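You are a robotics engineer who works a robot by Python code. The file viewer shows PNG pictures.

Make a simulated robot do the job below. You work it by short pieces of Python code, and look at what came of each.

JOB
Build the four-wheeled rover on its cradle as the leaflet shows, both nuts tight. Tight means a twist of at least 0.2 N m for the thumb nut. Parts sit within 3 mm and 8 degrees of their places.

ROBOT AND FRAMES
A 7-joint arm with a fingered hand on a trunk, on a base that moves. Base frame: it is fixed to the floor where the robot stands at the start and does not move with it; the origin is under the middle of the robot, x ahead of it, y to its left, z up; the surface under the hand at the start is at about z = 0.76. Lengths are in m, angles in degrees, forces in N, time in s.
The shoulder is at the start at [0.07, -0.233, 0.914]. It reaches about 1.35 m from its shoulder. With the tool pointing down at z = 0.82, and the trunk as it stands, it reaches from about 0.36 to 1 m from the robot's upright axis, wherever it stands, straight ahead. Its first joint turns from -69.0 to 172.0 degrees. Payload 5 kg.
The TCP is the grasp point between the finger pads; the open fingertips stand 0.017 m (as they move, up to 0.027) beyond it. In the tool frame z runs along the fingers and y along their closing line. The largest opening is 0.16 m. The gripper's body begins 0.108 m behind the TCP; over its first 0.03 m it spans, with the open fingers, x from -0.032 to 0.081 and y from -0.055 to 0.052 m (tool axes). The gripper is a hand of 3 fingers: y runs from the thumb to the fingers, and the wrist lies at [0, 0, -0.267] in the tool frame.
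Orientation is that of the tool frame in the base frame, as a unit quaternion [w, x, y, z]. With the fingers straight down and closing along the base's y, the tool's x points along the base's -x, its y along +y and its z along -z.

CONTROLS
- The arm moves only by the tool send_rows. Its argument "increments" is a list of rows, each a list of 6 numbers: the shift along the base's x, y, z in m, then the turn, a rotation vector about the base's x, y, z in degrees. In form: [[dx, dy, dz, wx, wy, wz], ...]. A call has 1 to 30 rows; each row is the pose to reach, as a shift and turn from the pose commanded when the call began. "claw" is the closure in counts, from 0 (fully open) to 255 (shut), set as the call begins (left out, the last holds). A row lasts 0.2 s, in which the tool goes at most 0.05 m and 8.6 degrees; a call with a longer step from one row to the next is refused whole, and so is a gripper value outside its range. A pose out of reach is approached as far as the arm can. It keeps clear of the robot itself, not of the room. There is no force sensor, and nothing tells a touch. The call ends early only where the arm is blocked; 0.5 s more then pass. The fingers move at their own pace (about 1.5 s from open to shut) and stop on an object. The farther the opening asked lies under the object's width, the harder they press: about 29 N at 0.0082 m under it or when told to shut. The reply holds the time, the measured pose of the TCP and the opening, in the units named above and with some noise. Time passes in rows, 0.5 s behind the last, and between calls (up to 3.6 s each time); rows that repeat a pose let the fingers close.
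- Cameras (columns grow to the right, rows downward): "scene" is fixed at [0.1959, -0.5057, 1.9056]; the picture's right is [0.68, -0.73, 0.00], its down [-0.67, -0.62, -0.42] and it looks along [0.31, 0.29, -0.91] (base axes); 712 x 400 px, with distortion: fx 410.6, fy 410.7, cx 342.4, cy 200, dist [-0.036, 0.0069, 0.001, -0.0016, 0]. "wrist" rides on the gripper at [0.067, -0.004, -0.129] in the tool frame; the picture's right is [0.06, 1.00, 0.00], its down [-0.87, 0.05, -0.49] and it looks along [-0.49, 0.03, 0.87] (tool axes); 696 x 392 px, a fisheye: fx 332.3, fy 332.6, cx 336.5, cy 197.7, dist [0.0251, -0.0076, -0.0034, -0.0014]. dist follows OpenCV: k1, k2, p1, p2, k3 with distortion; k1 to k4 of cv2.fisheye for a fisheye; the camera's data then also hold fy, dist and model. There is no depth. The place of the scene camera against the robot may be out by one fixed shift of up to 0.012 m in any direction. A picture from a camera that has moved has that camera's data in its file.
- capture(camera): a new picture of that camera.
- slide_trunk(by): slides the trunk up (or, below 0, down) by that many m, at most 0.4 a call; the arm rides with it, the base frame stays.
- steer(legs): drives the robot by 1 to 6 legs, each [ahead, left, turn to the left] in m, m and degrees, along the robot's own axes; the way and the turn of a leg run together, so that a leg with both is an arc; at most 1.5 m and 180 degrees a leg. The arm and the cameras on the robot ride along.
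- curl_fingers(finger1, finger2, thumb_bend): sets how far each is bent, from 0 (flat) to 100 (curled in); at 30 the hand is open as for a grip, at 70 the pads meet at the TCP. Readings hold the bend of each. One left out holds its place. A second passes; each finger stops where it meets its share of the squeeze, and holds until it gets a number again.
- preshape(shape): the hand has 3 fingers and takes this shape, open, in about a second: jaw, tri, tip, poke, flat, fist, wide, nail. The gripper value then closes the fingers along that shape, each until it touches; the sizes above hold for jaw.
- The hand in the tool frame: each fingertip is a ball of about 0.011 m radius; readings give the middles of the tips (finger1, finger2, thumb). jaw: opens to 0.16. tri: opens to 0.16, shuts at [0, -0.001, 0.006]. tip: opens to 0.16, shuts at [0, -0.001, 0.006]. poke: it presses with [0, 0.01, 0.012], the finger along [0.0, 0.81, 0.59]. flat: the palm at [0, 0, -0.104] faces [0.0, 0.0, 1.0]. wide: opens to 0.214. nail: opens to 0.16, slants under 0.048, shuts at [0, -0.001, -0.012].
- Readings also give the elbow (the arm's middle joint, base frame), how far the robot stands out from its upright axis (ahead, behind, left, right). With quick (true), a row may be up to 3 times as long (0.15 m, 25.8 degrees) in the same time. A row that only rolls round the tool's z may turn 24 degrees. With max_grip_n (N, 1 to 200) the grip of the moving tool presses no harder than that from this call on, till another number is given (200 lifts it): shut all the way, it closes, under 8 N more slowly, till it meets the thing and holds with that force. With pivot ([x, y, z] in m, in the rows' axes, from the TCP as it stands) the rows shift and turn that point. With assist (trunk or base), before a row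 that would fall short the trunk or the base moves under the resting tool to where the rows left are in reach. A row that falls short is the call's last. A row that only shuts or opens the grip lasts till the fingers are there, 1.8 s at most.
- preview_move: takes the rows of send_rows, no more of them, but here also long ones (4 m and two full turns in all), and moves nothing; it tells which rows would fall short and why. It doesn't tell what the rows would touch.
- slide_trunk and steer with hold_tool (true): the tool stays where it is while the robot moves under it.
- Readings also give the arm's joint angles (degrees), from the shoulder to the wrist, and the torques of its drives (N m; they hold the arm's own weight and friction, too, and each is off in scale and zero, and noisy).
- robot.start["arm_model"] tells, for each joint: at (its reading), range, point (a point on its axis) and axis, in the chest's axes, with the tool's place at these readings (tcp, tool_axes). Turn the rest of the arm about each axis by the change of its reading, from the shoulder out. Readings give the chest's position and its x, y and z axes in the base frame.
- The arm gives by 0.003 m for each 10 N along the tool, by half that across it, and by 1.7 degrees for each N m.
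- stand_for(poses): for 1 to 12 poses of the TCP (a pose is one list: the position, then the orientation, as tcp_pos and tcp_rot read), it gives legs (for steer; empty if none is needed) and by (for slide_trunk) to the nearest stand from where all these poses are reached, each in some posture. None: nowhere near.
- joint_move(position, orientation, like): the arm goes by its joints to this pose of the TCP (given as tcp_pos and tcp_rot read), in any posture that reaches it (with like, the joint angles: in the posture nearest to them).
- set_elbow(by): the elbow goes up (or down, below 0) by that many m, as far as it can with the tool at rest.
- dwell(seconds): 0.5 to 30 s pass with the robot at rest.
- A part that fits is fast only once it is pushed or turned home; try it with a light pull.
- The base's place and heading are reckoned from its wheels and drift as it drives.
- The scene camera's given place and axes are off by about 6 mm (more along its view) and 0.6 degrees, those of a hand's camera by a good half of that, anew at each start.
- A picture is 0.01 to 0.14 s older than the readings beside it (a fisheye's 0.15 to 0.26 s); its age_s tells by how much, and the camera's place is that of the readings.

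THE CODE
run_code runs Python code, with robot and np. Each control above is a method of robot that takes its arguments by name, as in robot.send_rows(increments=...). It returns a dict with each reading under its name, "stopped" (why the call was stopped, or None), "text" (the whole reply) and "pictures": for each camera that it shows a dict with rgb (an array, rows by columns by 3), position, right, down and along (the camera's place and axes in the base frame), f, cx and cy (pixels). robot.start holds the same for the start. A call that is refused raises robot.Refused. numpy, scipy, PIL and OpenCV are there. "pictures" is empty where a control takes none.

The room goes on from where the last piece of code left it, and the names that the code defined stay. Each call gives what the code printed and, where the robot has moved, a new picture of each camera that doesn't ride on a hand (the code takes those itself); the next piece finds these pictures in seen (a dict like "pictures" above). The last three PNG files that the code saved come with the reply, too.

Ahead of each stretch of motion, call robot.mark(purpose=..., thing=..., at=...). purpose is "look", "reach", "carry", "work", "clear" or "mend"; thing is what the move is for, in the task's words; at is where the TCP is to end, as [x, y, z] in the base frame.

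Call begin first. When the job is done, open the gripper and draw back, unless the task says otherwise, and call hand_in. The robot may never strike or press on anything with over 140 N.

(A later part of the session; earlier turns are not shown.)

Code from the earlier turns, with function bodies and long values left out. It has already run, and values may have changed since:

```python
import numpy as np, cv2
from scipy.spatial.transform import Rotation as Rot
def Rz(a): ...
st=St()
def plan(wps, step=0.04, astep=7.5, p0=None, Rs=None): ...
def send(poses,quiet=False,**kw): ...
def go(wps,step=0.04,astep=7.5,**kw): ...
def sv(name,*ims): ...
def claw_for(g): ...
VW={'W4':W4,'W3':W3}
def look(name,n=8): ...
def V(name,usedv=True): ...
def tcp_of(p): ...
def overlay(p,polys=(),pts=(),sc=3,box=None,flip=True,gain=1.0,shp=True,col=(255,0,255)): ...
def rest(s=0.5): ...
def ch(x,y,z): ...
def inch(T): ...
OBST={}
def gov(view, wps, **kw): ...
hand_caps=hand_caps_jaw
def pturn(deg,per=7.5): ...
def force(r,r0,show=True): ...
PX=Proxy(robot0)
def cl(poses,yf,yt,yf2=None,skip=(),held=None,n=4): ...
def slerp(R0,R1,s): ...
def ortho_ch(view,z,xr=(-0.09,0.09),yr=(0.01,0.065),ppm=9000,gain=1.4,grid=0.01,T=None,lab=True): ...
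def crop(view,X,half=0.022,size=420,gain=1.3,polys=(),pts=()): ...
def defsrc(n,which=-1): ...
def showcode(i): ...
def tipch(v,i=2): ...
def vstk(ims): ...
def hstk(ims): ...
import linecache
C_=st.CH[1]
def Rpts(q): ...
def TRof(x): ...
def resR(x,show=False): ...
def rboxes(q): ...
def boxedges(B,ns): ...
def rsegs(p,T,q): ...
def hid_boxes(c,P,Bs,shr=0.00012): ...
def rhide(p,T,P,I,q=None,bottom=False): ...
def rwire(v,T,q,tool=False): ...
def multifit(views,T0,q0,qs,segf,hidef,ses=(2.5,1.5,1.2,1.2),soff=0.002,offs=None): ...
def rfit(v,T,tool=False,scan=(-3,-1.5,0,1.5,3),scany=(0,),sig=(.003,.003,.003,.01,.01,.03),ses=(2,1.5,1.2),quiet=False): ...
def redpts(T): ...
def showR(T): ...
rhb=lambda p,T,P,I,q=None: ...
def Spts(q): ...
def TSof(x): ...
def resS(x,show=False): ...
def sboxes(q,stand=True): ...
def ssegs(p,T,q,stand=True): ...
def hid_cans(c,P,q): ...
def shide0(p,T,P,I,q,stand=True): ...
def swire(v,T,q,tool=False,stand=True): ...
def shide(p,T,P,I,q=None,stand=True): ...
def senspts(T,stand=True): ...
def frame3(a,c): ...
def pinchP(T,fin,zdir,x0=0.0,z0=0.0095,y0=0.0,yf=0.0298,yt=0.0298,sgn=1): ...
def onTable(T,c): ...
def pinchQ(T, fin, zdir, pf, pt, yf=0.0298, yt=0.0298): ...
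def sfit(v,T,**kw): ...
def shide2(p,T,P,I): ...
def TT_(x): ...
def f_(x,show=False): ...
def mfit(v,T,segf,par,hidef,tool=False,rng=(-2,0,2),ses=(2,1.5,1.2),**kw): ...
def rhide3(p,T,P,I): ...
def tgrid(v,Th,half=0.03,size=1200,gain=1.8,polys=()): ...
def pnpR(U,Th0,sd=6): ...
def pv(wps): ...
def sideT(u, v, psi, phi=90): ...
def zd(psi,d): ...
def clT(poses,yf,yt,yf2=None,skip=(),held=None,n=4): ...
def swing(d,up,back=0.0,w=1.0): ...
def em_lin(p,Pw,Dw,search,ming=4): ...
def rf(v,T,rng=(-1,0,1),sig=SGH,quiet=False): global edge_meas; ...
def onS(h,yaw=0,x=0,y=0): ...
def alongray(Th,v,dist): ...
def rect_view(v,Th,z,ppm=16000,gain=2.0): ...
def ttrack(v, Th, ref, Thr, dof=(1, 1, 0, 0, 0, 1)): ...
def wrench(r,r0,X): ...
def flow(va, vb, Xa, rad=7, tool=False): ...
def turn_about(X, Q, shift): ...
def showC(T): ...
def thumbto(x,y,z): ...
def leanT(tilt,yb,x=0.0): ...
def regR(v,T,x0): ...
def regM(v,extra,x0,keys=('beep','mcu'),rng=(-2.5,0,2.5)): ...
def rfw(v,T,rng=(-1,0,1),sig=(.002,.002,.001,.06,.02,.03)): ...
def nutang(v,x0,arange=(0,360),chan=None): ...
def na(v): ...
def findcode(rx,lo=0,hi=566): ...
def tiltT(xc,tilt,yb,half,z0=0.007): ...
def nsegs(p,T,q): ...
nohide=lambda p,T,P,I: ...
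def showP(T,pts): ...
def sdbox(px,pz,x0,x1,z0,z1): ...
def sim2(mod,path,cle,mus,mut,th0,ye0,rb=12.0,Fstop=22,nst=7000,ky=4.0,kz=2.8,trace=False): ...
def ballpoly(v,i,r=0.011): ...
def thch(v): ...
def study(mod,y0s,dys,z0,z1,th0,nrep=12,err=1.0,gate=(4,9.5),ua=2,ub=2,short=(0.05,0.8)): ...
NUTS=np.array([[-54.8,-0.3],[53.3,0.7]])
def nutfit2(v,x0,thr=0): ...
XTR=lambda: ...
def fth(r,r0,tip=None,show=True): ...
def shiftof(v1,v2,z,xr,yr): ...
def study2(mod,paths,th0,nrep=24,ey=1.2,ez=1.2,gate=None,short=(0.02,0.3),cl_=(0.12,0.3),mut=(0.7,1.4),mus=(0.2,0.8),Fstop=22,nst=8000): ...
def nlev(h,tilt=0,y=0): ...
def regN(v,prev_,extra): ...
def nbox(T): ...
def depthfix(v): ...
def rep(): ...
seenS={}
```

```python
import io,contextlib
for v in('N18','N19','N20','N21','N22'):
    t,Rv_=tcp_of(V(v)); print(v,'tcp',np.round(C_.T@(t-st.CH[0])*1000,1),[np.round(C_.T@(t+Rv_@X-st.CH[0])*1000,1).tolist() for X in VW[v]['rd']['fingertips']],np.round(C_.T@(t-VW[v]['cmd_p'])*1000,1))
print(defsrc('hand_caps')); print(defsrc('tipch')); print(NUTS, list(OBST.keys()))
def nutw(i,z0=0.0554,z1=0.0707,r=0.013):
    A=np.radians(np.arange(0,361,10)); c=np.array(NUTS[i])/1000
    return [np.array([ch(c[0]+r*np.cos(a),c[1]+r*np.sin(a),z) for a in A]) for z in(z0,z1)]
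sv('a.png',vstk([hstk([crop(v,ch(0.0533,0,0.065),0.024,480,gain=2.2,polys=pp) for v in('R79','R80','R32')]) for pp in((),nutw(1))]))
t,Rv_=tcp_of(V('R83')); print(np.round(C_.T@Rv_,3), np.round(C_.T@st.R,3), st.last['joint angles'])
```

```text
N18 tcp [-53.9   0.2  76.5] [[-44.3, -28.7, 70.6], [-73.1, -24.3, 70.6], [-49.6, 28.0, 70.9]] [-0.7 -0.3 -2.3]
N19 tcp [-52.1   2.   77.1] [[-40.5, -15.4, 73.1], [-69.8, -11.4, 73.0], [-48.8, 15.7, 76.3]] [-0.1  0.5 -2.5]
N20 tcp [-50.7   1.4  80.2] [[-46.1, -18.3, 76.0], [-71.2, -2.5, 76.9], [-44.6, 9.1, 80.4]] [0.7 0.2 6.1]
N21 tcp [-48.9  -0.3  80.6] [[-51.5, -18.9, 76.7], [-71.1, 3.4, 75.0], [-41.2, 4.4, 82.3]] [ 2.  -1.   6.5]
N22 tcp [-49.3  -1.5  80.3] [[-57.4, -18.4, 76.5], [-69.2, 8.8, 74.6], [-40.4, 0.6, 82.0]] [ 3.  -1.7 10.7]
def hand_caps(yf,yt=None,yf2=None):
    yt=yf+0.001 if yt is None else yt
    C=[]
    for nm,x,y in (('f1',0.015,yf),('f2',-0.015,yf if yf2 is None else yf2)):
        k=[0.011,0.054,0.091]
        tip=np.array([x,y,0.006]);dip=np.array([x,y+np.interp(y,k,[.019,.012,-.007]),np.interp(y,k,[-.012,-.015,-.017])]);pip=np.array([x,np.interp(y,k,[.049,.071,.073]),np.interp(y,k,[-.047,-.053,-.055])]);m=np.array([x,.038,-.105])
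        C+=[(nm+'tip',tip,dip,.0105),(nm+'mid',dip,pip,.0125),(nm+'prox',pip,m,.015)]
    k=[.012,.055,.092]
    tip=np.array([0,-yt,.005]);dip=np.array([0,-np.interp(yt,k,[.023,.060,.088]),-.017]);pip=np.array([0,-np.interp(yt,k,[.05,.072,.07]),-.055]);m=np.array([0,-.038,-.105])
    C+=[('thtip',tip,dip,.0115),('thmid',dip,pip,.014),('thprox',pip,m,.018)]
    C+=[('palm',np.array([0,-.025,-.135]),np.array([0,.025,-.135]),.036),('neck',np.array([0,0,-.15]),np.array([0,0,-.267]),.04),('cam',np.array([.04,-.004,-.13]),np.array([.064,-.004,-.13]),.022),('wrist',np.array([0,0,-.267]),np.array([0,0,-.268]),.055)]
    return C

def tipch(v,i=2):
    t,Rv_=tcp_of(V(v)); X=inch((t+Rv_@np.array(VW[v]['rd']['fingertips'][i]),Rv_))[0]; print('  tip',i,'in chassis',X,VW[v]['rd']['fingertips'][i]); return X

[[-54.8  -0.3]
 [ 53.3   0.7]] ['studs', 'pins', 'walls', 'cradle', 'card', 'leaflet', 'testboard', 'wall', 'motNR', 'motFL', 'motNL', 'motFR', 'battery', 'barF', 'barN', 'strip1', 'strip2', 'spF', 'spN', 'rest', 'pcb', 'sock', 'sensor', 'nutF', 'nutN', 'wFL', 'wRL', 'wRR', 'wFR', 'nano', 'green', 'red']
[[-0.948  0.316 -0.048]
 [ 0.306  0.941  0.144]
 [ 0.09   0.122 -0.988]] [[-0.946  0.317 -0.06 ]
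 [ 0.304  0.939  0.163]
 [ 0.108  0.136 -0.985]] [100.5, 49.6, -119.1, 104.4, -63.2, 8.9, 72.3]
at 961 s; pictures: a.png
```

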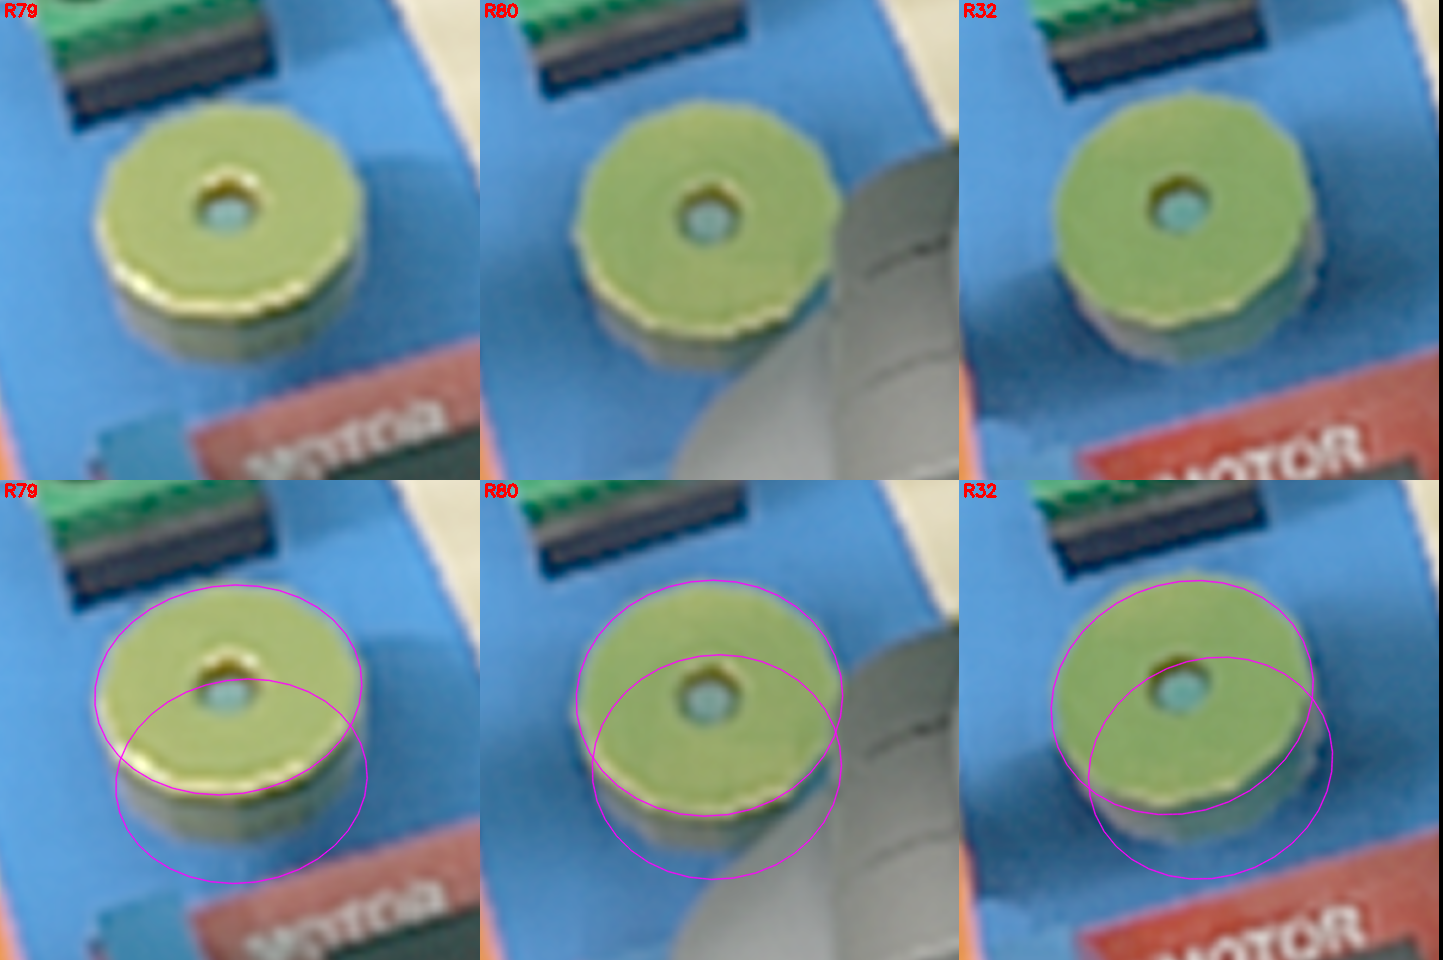

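```python
ii=[i for i in findcode(r"curl_fingers",150,260)]; print(ii)
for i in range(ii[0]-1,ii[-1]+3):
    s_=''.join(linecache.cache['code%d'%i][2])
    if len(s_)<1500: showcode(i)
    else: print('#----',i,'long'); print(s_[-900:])
for e_ in st.log:
    if 372<e_['clock']<420: print(e_['clock'],e_['shape'][:3],np.round(C_.T@(np.array(e_['tcp_pos'])-st.CH[0])*1000,1).tolist(),np.round(C_.T@(np.array(e_['tcp_pos'])-e_['cp'])*1000,1).tolist(),(np.array(e_['fingertips'])[:,1:]*1000).round(0).tolist(),e_['joint angles'][6],e_['joint torques'][6])
```

```text
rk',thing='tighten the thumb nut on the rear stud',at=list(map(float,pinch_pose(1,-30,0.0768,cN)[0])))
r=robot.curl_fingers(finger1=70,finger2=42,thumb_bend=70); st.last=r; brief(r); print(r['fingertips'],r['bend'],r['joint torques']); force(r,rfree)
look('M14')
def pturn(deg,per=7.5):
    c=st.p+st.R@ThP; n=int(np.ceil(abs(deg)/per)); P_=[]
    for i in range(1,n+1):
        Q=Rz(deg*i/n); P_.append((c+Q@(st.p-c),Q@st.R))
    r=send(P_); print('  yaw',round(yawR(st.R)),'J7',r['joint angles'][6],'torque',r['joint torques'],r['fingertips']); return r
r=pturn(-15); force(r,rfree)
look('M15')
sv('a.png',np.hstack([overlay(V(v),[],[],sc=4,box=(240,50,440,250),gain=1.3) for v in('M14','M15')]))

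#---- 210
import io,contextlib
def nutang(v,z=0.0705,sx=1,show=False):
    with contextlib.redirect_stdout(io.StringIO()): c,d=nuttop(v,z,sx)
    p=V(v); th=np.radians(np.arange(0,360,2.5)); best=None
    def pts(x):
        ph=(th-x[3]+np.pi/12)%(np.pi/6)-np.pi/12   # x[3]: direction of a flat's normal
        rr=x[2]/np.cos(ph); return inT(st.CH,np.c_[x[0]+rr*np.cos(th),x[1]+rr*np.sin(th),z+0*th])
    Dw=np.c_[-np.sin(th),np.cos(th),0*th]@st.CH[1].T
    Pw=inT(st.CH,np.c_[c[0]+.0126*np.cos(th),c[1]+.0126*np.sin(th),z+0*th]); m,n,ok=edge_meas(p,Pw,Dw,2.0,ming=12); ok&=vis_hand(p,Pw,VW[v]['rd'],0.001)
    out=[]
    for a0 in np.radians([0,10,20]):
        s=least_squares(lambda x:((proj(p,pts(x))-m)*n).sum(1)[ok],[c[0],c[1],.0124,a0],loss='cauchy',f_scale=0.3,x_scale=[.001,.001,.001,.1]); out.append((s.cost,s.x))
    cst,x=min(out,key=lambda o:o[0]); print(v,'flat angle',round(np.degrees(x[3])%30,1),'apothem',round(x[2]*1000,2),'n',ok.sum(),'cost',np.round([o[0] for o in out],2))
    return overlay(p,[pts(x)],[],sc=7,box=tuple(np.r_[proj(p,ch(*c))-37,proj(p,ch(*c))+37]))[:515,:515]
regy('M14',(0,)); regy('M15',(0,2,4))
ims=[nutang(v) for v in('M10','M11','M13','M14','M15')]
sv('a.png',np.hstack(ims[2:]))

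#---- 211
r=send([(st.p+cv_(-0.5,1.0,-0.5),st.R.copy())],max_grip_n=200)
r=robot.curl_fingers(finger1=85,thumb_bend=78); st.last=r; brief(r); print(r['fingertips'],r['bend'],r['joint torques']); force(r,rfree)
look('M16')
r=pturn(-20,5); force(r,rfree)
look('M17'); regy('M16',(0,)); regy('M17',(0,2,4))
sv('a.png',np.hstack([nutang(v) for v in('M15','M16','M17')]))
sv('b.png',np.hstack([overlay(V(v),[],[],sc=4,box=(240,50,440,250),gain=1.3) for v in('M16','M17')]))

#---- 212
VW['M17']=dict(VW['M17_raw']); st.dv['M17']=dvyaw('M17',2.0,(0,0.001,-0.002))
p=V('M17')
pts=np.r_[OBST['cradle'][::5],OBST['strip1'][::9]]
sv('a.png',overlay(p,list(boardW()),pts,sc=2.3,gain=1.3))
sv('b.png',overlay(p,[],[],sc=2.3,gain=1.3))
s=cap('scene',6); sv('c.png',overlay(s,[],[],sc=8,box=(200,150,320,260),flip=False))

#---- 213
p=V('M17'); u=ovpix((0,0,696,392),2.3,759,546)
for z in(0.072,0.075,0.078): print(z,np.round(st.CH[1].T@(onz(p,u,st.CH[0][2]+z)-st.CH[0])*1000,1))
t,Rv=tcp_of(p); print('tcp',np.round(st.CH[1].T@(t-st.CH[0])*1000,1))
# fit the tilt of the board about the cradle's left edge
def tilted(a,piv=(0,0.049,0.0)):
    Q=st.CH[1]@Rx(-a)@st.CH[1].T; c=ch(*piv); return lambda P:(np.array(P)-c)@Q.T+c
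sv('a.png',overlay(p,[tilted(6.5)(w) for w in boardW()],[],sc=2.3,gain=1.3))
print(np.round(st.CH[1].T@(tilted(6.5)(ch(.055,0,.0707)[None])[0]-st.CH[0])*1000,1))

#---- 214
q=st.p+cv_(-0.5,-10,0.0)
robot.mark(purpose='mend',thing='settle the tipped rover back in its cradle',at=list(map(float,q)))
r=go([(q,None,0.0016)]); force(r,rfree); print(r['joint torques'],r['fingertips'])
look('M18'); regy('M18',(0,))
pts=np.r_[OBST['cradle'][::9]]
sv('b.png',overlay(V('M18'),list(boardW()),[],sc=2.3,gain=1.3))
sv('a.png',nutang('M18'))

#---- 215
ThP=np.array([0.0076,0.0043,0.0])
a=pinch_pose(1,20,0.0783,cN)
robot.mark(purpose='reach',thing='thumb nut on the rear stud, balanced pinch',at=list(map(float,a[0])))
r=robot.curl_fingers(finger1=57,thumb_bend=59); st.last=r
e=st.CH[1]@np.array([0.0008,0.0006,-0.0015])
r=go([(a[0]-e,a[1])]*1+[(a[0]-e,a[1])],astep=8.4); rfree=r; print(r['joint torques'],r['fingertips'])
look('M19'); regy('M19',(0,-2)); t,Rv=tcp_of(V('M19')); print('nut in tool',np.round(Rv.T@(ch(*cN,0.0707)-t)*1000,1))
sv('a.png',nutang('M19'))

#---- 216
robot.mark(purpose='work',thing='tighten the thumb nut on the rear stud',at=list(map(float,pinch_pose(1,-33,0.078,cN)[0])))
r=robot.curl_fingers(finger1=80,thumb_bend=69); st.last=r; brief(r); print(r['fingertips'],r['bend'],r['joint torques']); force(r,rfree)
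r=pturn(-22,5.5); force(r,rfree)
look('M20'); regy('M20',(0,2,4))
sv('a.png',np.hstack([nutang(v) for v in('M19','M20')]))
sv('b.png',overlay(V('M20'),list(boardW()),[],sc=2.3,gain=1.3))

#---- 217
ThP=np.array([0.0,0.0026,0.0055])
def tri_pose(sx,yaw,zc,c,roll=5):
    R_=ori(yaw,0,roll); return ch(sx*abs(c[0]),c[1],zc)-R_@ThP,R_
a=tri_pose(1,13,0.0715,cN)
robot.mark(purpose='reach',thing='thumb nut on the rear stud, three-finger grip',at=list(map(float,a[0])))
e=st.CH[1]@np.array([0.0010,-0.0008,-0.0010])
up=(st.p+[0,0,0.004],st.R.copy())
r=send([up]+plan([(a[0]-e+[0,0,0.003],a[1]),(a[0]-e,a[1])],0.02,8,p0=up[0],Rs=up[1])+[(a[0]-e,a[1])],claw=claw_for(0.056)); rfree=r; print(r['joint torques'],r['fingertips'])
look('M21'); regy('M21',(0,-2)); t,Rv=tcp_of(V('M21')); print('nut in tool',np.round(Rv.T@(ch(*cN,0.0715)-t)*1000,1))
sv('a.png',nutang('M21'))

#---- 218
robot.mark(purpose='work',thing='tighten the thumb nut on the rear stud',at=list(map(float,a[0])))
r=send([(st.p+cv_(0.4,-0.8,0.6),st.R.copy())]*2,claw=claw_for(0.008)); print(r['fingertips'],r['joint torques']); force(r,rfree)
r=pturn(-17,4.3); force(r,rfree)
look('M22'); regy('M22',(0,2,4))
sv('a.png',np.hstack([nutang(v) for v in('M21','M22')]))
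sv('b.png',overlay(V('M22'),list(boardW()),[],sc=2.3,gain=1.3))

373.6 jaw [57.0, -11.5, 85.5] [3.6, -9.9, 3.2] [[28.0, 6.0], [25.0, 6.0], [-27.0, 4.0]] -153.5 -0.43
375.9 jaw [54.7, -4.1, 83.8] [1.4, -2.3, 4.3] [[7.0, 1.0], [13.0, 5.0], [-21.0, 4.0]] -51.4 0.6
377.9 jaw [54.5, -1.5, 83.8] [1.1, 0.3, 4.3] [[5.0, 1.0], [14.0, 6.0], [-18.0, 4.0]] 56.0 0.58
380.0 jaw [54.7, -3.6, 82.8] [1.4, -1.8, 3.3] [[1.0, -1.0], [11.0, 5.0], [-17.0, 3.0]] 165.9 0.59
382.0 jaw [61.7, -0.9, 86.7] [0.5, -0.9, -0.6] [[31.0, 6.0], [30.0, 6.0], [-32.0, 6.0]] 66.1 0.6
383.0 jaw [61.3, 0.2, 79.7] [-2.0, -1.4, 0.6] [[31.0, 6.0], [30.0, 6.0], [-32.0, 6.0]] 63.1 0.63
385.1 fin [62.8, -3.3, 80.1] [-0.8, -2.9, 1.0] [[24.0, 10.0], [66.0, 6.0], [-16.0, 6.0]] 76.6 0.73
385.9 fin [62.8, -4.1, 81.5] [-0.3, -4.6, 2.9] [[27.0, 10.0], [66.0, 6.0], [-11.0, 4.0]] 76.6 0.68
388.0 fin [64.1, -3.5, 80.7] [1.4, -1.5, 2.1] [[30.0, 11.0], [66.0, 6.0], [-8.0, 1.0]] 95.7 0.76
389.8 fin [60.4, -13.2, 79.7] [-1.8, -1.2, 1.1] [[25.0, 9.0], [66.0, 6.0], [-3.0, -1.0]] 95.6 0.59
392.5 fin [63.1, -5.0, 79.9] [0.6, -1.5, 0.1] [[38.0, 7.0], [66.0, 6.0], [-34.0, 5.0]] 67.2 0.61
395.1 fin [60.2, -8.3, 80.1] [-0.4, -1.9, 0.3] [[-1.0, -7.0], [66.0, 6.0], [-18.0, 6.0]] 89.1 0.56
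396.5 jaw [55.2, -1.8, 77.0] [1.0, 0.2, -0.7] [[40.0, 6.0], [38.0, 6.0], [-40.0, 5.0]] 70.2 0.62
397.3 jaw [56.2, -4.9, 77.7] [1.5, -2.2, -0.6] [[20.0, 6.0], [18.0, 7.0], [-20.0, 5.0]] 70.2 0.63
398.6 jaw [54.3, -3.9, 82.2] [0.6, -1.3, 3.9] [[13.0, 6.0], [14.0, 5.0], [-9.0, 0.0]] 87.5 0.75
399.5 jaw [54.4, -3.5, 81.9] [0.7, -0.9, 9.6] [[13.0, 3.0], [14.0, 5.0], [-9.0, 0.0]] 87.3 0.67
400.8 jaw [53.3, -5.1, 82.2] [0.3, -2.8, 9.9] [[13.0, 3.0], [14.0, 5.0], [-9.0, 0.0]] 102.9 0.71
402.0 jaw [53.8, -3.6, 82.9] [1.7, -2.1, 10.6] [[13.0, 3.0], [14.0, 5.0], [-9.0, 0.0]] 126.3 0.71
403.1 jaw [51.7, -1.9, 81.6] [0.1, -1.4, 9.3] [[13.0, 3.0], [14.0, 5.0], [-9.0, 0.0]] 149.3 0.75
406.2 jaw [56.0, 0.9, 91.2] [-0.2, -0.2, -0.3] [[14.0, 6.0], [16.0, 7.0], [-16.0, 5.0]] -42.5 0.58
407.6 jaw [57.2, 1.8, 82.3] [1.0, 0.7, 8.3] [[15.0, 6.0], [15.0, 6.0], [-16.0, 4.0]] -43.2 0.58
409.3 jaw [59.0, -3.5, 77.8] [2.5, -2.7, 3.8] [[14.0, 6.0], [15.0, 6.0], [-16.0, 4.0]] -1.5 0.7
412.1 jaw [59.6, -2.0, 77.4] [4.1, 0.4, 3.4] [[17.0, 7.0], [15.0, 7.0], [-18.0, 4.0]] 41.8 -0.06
at 961 s; pictures: none, as the robot has not moved
```

```python
def nfit(v,i):
    best=None
    for dx,dy in((0,0),(2,0),(-2,0),(0,2),(0,-2)):
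        a=nutfit2(v,NUTS[i]+[dx,dy])
        if a is not None and (best is None or a[3]>best[3]): best=a
    return None if best is None else (np.round(best[0],1).tolist(),round(float(best[1]),2),round(float(best[2]),1),best[3])
for v in('N16','N18','N19','N20','N21','N22'):
    print(v,VW[v]['rd']['clock'],VW[v]['rd']['joint angles'][6],VW[v]['rd']['joint torques'][6],nfit(v,0))
for v in [k for k in VW if k[0]=='M' and k[1:].isdigit() and int(k[1:])>=21]:
    print(v,VW[v]['rd']['clock'],VW[v]['rd']['joint angles'][6],VW[v]['rd']['joint torques'][6],nfit(v,1),(np.array(VW[v]['rd']['fingertips'])[:,1]*1000).round(0), np.round(inch(tcp_of(V(v)))[0],1))
```

```text
N16 496.6 -153.9 0.58 None
N18 509.2 -81.0 0.59 ([-52.6, -0.3], 12.65, 17.7, 180)
N19 510.4 -80.8 0.48 None
N20 512.7 -56.3 0.88 None
N21 514.0 -31.3 0.94 None
N22 515.7 -13.9 1.17 None
M21 396.5 70.2 0.62 ([54.9, 0.2], 12.88, 5.6, 180) [ 40.  38. -40.] [54.8 -1.5 75.6]
M22 398.6 87.5 0.75 None [13. 14. -9.] [53.5 -3.4 80.5]
M23 400.8 102.9 0.71 None [13. 14. -9.] [52.9 -2.8 79.7]
M24 402.0 126.3 0.71 None [13. 14. -9.] [52.2 -2.  79.7]
M25 403.1 149.3 0.75 None [13. 14. -9.] [51.7 -1.1 79.4]
M26 406.2 -42.5 0.58 ([55.8, -0.1], 12.63, 1.7, 48) [ 14.  16. -16.] [57.2  1.1 89.8]
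M27 409.3 -1.5 0.7 None [ 14.  15. -16.] [57.6  0.7 75.5]
M28 412.1 41.8 -0.06 ([55.0, -0.4], 12.74, 0.3, 52) [ 17.  15. -18.] [60.6 -1.5 74. ]
M29 416.8 41.9 0.23 ([55.0, -0.6], 12.66, 27.0, 53) [ 17.  15. -18.] [60.7 -1.5 73.8]
M30 422.2 61.3 0.48 ([55.0, -0.6], 12.8, 1.3, 47) [ 16.  15. -19.] [57.7 -3.7 74.9]
M31 425.6 76.5 0.56 ([55.0, -0.9], 12.81, 17.7, 49) [ 16.  16. -19.] [55.  -4.5 74.5]
M32 427.2 76.7 0.58 ([55.0, -0.7], 12.85, 17.3, 36) [ 15.  15. -17.] [54.3 -4.1 78. ]
M33 428.5 75.0 0.56 ([55.0, -0.4], 12.82, 18.2, 180) [ 27.  27. -28.] [56.2 -2.5 76.8]
M34 430.2 75.3 0.65 None [ 13.  11. -11.] [56.4 -1.2 79.8]
M35 431.1 80.3 0.79 None [ 13.  10. -12.] [56.5 -1.  81.1]
M36 433.6 104.8 0.9 None [ 14.  11. -11.] [56.3 -2.2 79.7]
M37 435.2 130.6 1.06 None [ 14.  11. -11.] [55.3 -2.8 79.8]
M38 436.2 132.5 0.54 None [ 13.  10. -12.] [49.8 -1.5 85.7]
at 961 s; pictures: none, as the robot has not moved
```

```python
ThP=np.array([0.0,0.002,0.0055])
def nutpose(i,d,zc,dxy=(0,0)):
    R_=C_@Rz(d)@np.diag([-1.,1,-1]); return ch((NUTS[i][0]+dxy[0])/1000,(NUTS[i][1]+dxy[1])/1000,zc/1000)-R_@ThP,R_
t82,R82=tcp_of(V('R82')); print(inch((t82,R82))[0])
a=nutpose(1,-12,88); m_=slerp(R82,a[1],0.35) if 0 else Rot.from_rotvec(Rot.from_matrix(a[1]@R82.T).as_rotvec()*0.3).as_matrix()@R82
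wps=[(t82+C_@[0,0,-0.003],R82,0.006),(t82+C_@[-0.002,-0.001,0.005],R82,0.009),(t82+C_@[-0.014,-0.010,0.007],m_,0.018),(a[0]+C_@[0.008,0.005,0.007],a[1],0.02),(a[0],a[1],0.012)]
print(cl(plan([(w_[0],w_[1],0.002) for w_ in wps[2:]],p0=wps[1][0],Rs=R82),0.028,0.0285,n=4))
for d in(-12,-25,-38):
    print(d,cl([nutpose(1,d,71.5)],0.027,0.028,n=3),cl([nutpose(1,d,74)],0.015,0.015,skip=('nutF',),n=3))
```

```text
[ 99.4  31.6 105.9]
[('red', 10.8, 'f1tip'), ('green', 11.3, 'f2tip'), ('nutF', 13.8, 'f2tip'), ('sock', 16.2, 'f2tip')]
-12 [('green', 2.8, 'f2tip'), ('sock', 3.5, 'f2tip'), ('pcb', 4.8, 'f2tip')] [('green', 1.2, 'f2tip'), ('red', 1.4, 'f1tip'), ('sock', 2.8, 'f2tip')]
-25 [('green', -3.6, 'f2tip'), ('sock', -1.6, 'f2tip'), ('red', 0.6, 'thtip')] [('green', -0.3, 'f2tip'), ('sock', 1.7, 'f2tip'), ('studs', 3.5, 'thtip')]
-38 [('green', -8.2, 'f2tip'), ('red', -5.8, 'thtip'), ('sock', -3.6, 'f2tip')] [('green', -2.2, 'f2tip'), ('sock', 1.2, 'f2tip'), ('red', 2.2, 'thtip')]
at 961 s; pictures: none, as the robot has not moved
```

```python
a=nutpose(1,-9,86); m_=Rot.from_rotvec(Rot.from_matrix(a[1]@R82.T).as_rotvec()*0.3).as_matrix()@R82
e82=t82-VW['R82']['cmd_p']; E82=R82@VW['R82']['cmd_R'].T
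def W_(p,R,s,e=None,E=None):
    e=e82 if e is None else e; E=E82 if E is None else E
    return (p-e,E.T@R,s)
PX.mark(purpose='clear',thing='green beeper module',at=(t82+C_@[-0.002,-0.001,0.005]).tolist())
go([W_(t82+C_@[-0.0005,-0.0005,-0.003],R82,0.007),W_(t82+C_@[-0.002,-0.001,0.005],R82,0.009)],quiet=True)
PX.mark(purpose='reach',thing='rear thumb nut, rim grip',at=nutpose(1,-9,72.5)[0].tolist())
go([W_(t82+C_@[-0.014,-0.010,0.007],m_,0.018),W_(a[0]+C_@[0.008,0.005,0.008],a[1],0.02),W_(a[0],a[1],0.008)],claw=claw_for(0.034),quiet=True)
rest(); look('T1',n=16); regN('T1','R82',XTR()); t1,R1=tcp_of(V('T1')); print(inch((t1+R1@ThP,R1)),st.last['fingertips'],st.last['joint torques'],st.last['joint angles'],st.last['shape'])
print(np.round(C_.T@R1,3))
sv('a.png',overlay(V('T1'),nutw(1,0.0627)+ballpoly('T1',0,0.011)+ballpoly('T1',1,0.011)+ballpoly('T1',2,0.011),sc=2.2,gain=1.6))
```

```text
reg T1 [-4.   0.1 -2.7] -0.2 [None, ([53.3, 0.7], 16.4, 163)]
(array([53.7, -0.2, 86.3]), array([-1.7983e+02,  6.0000e-02,  1.7110e+02])) [[0.0143, 0.025, 0.0057], [-0.0148, 0.0266, 0.0061], [0.0003, -0.0238, 0.0037]] [40.03, -8.17, 19.28, 1.92, -0.26, -0.44, 0.59] [102.5, 51.2, -122.5, 112.3, -66.3, -1.0, 67.6] jaw
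[[-0.988  0.155  0.001]
 [ 0.155  0.988 -0.003]
 [-0.001 -0.003 -1.   ]]
at 965 s; pictures: scene, a.png
```

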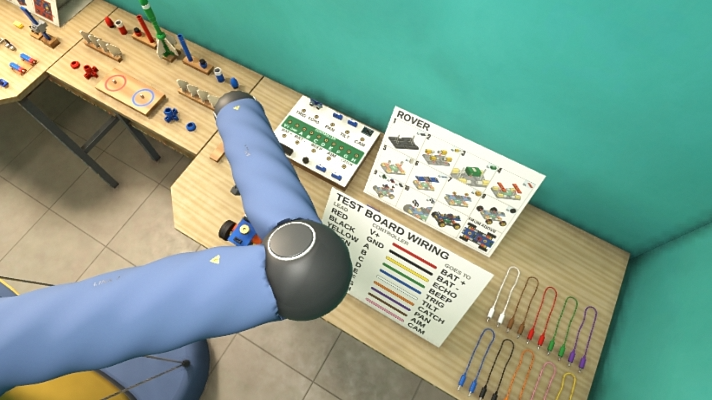

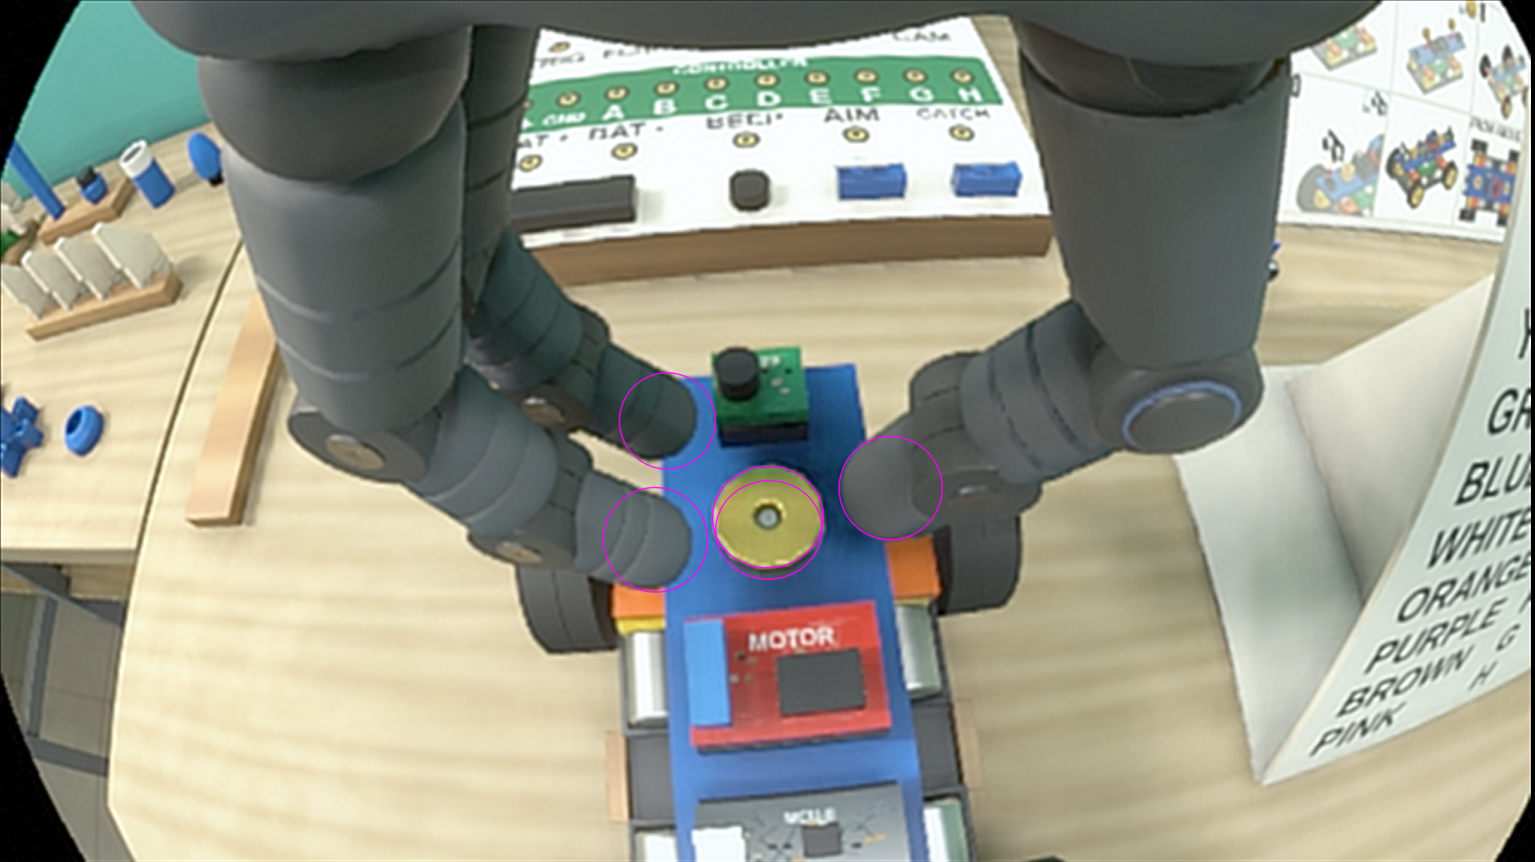

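```python
print(st.last['finger_gap'],st.last['bend'])
ims=[]
for v in('M31','M33','M37','T1','N19','N22'):
    t,Rv_=tcp_of(V(v)); ims.append(crop(v,t+Rv_@[0,0,0.005],0.04,500,gain=2.2,polys=ballpoly(v,0,0.011)+ballpoly(v,1,0.011)+ballpoly(v,2,0.011)))
sv('a.png',vstk([hstk(ims[:3]),hstk(ims[3:])]))
for i in findcode(r"'M(2[89]|3[0-7])'",0,300): 
    for l in linecache.cache['code%d'%i][2]:
        if 'claw' in l or 'pturn' in l: print(i,l.strip()[:200])
```

```text
0.0316 [63.0, 62.0, 63.0]
228 r=send([(st.p.copy(),st.R.copy()),(q,Q),(q,Q)],claw=claw_for(0.032)); rfree=r; print(r['joint torques'],r['fingertips'])
228 r=grip(claw_for(0.010),200,n=2); force(r,rfree); print(r['joint torques'])
228 r=pturn(-5,2.5); force(r,rfree)
at 965 s; pictures: a.png
```

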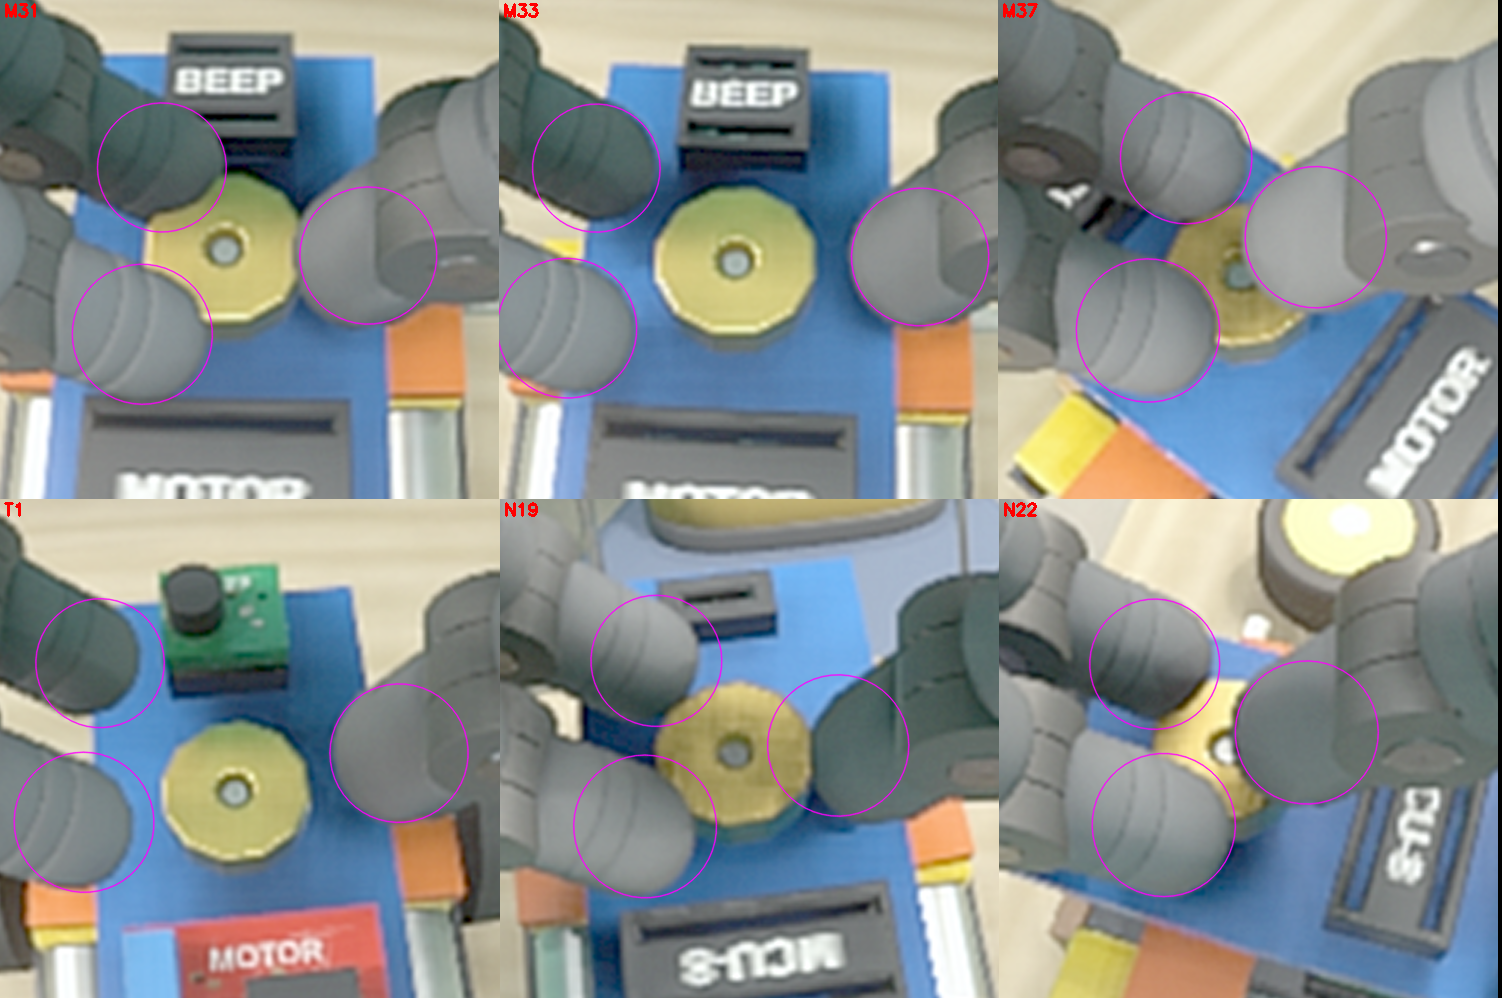

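```python
for d in(-11,-25,-35,-45,-55):
    print(d,cl([nutpose(1,d,75)],0.0135,0.011,skip=('nutF','studs'),n=3))
PX.mark(purpose='reach',thing='rear thumb nut, rim grip',at=nutpose(1,-11,71.5)[0].tolist())
a=nutpose(1,-11,71.8); b=nutpose(1,-11,77)
gov('T1',[(b[0],b[1],0.01),(a[0],a[1],0.003)],quiet=True); rest(); rfree=st.last; print(rfree['fingertips'],rfree['joint torques']); force(rfree,VW['T1']['rd'])
look('T2',n=12); regN('T2','T1',XTR()); t1,R1=tcp_of(V('T2')); print(inch((t1+R1@ThP,R1)))
sv('a.png',crop('T2',t1+R1@[0,0,0.005],0.045,900,gain=2.0,polys=ballpoly('T2',0,0.011)+ballpoly('T2',1,0.011)+ballpoly('T2',2,0.011)))
```

```text
-11 [('red', 1.4, 'f1tip'), ('green', 2.1, 'f2tip'), ('sock', 3.2, 'f1tip')]
-25 [('green', 0.7, 'f2tip'), ('sock', 2.9, 'f2tip'), ('red', 4.8, 'f1tip')]
-35 [('green', -0.7, 'f2tip'), ('sock', 2.6, 'f2tip'), ('red', 5.4, 'thtip')]
-45 [('green', -1.5, 'f2tip'), ('sock', 2.7, 'f2tip'), ('red', 3.8, 'thtip')]
-55 [('green', -1.0, 'f2tip'), ('red', 2.4, 'thtip'), ('sock', 3.1, 'f2tip')]
[[0.0149, 0.0277, 0.0056], [-0.0148, 0.0266, 0.0061], [-0.0002, -0.0292, 0.0042]] [39.98, -7.66, 19.37, 2.39, -0.26, -0.46, 0.6]
  F(chassis axes) [-0.2  0.   0.2] resid [-0.08  0.52  0.07  0.38  0.02 -0.06  0.01]
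 reg T2 [-3.7 -0.8 -2.3] -0.2 [None, ([53.3, 0.7], 17.2, 180)]
(array([53.3,  0.8, 71.9]), array([ 1.7984e+02, -8.0000e-02,  1.6870e+02]))
at 966 s; pictures: scene, a.png
```

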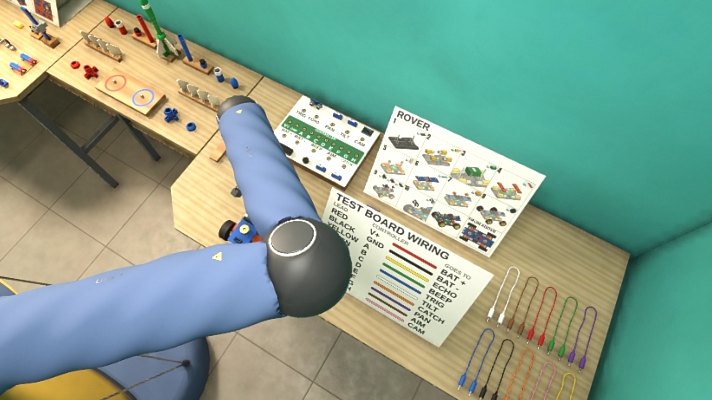

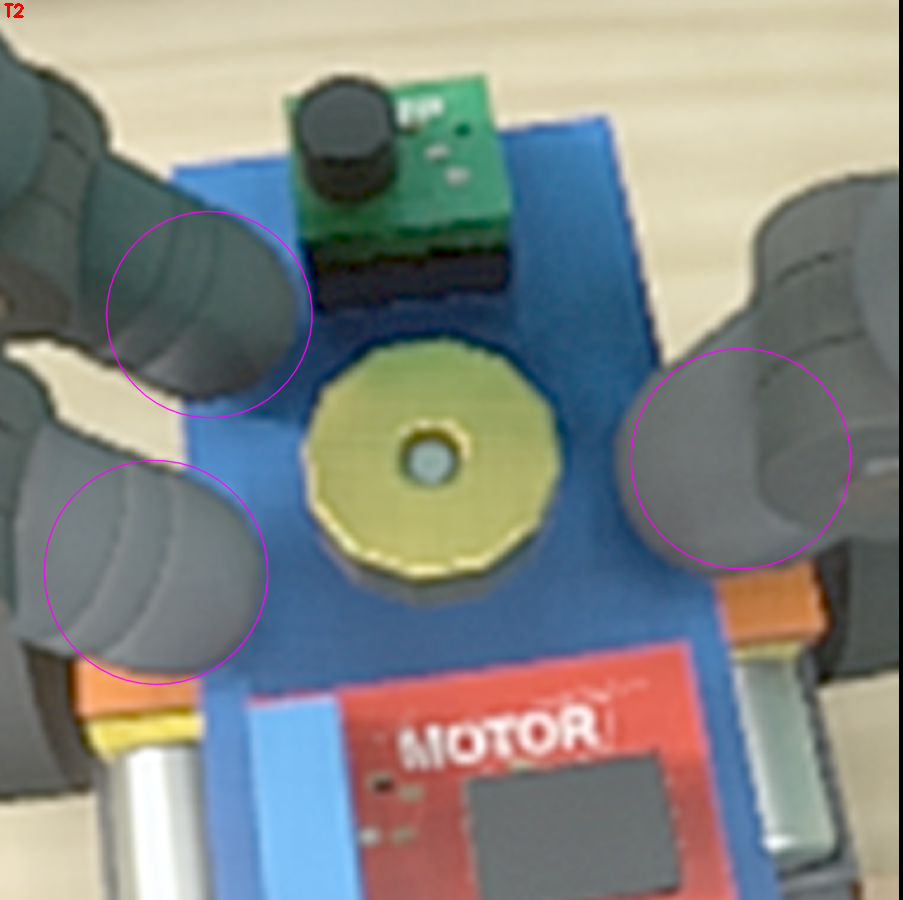

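```python
PX.mark(purpose='work',thing='tighten the rear thumb nut',at=st.p.tolist())
q=st.p.copy()
r=send([(q,st.R.copy())]*2,claw=claw_for(0.010),quiet=True); F_=force(r,rfree); print(r['fingertips'],r['joint torques'][6],np.round(C_.T@(np.array(r['tcp_pos'])-np.array(rfree['tcp_pos']))*1000,1))
if np.hypot(F_[0],F_[1])<7:
    r=go([(st.p+[0,0,-0.005],None,0.0025)],quiet=True); F_=force(r,rfree); print(r['fingertips'],r['joint torques'][6],np.round(C_.T@(np.array(r['tcp_pos'])-np.array(rfree['tcp_pos']))*1000,1))
    if np.hypot(F_[0],F_[1])<10:
        r=pturn(-16,4); F_=force(r,rfree)
look('T3',n=12); regN('T3','T2',XTR()); t1,R1=tcp_of(V('T3')); print(inch((t1+R1@ThP,R1))); [tipch('T3',i) for i in range(3)]
sv('a.png',crop('T3',t1+R1@[0,0,0.005],0.045,900,gain=2.0))
sv('b.png',hstk([ortho_ch(v,0.0707,(0.035,0.072),(-0.018,0.018),ppm=19000,gain=1.8,grid=0.005) for v in('T2','T3')]))
```

```text
F(chassis axes) [ 0.4  4.3 -1.1] resid [ 0.36 -0.7  -0.23 -0.15 -0.02  0.02  0.02]
[[0.0147, 0.0165, 0.004], [-0.0147, 0.0168, 0.0047], [0.0, -0.0182, 0.003]] 0.62 [-0.6 -2.4 -1. ]
  F(chassis axes) [  1.9   3.9 -11.4] resid [-0.2   0.18  0.12 -0.25  0.01  0.05 -0.05]
[[0.0147, 0.0165, 0.004], [-0.0148, 0.0161, 0.0038], [0.0, -0.0182, 0.003]] 0.55 [-0.4 -2.3 -1.1]
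t 969.6 tcp [0.4052, -0.0253, 0.88] err mm [ 1.2 -0.1  4.3] deg [-0.2 -0.   0.8] gap 0.0182 stopped None
  yaw -15 J7 84.8 torque [34.78, -9.67, 17.51, -1.54, 2.13, -1.99, 0.91] [[0.0159, 0.0123, 0.0039], [-0.0152, 0.0173, 0.0043], [0.0004, -0.0165, 0.0029]]
  F(chassis axes) [  8.7   2.5 -15.4] resid [-0.16 -0.24  0.08 -0.68 -0.01  0.12  0.31]
 reg T3 [-2.8 -1.6 -2.6] 0.57 [None, ([53.1, 0.8], 16.1, 33)]
(array([51.7,  1.1, 72.1]), array([ 1.7971e+02, -1.6000e-01,  1.5445e+02]))
  tip 0 in chassis [41.8 17.3 73.8] [0.0159, 0.0123, 0.0039]
  tip 1 in chassis [72.   8.4 73.3] [-0.0152, 0.0173, 0.0043]
  tip 2 in chassis [ 43.3 -15.4  74.6] [0.0004, -0.0165, 0.0029]
at 970 s; pictures: scene, a.png, b.png
```

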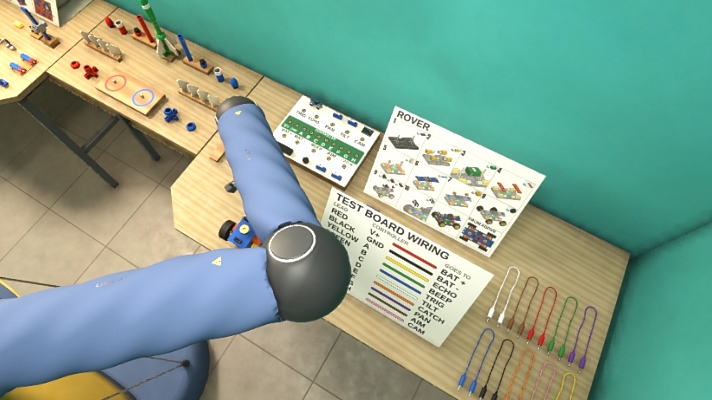

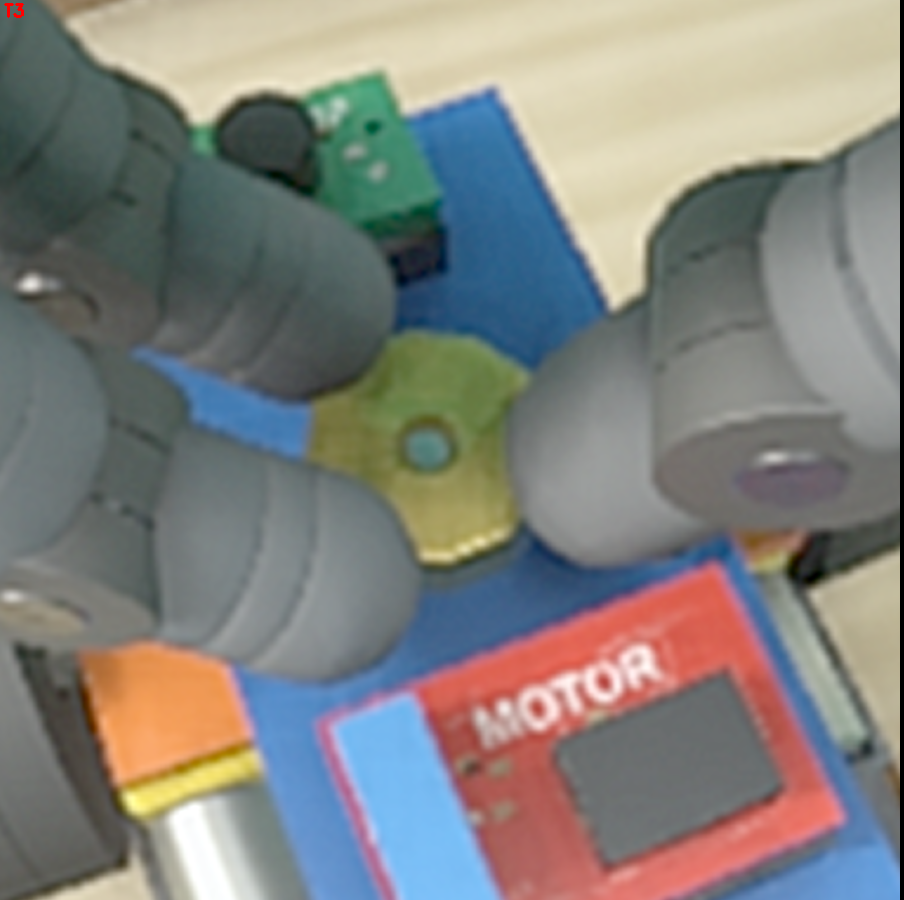

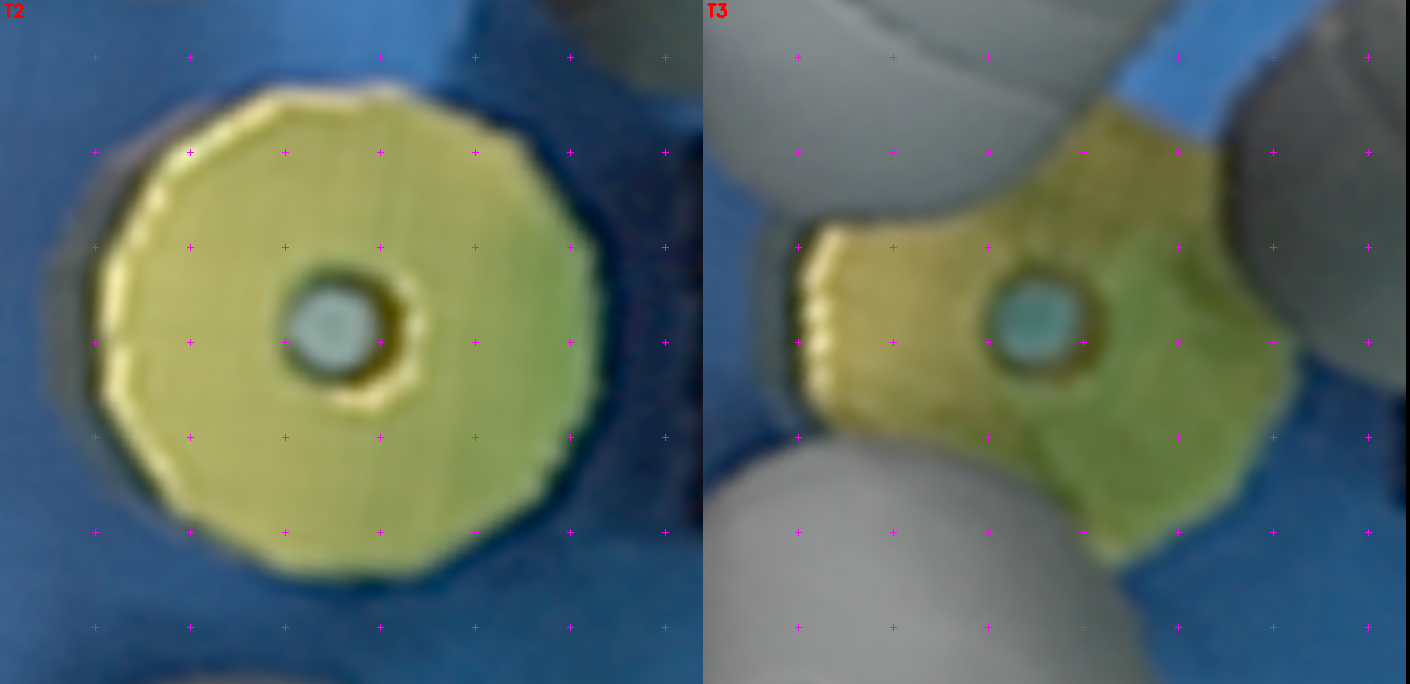

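```python
t1,R1=tcp_of(V('T3'))
print(cl([(t1,R1)],0.0123,0.0165,yf2=0.0173,skip=('nutF','studs'),n=3))
c_=t1+R1@ThP
for d in(-5,-10,-15): 
    Q=Rz(d); print(d,cl([(c_+Q@(t1-c_),Q@R1)],0.0123,0.0165,yf2=0.0173,skip=('nutF','studs'),n=3))
sv('a.png',vstk([hstk([ortho_ch(v,z,(0.070,0.106),(-0.018,0.018),ppm=13000,gain=2.0,grid=0.005) for v in('T1','T2','T3')]) for z in(0.0689,0.0776)]))
def capw(v,yf,yt,yf2):
    t,Rv_=tcp_of(V(v)); out=[]
    p=V(v)
    for n,a,b,r in hand_caps(yf,yt,yf2)[:6]:
        if 'prox' in n: continue
        for X in (a,b):
            X=t+Rv_@X; d=X-p['position']; d/=np.linalg.norm(d); u=np.cross(d,[0,0,1.]); u/=np.linalg.norm(u); w=np.cross(d,u)
            out.append(np.array([X+r*(np.cos(k)*u+np.sin(k)*w) for k in np.linspace(0,2*np.pi,30)]))
    return out
sv('b.png',crop('T3',t1+R1@[-0.005,0.02,0.0],0.05,900,gain=2.2,polys=capw('T3',0.0123,0.0165,0.0173)))
```

```text
[('green', -0.5, 'f2tip'), ('sock', 0.8, 'f2tip'), ('red', 2.1, 'f1tip')]
-5 [('green', -1.1, 'f2tip'), ('sock', 0.3, 'f2tip'), ('red', 1.0, 'thtip')]
-10 [('green', -1.6, 'f2tip'), ('red', -0.1, 'thtip'), ('sock', 0.1, 'f2tip')]
-15 [('green', -2.7, 'f2tip'), ('red', -1.5, 'thtip'), ('sock', -0.1, 'f2tip')]
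at 970 s; pictures: a.png, b.png
```

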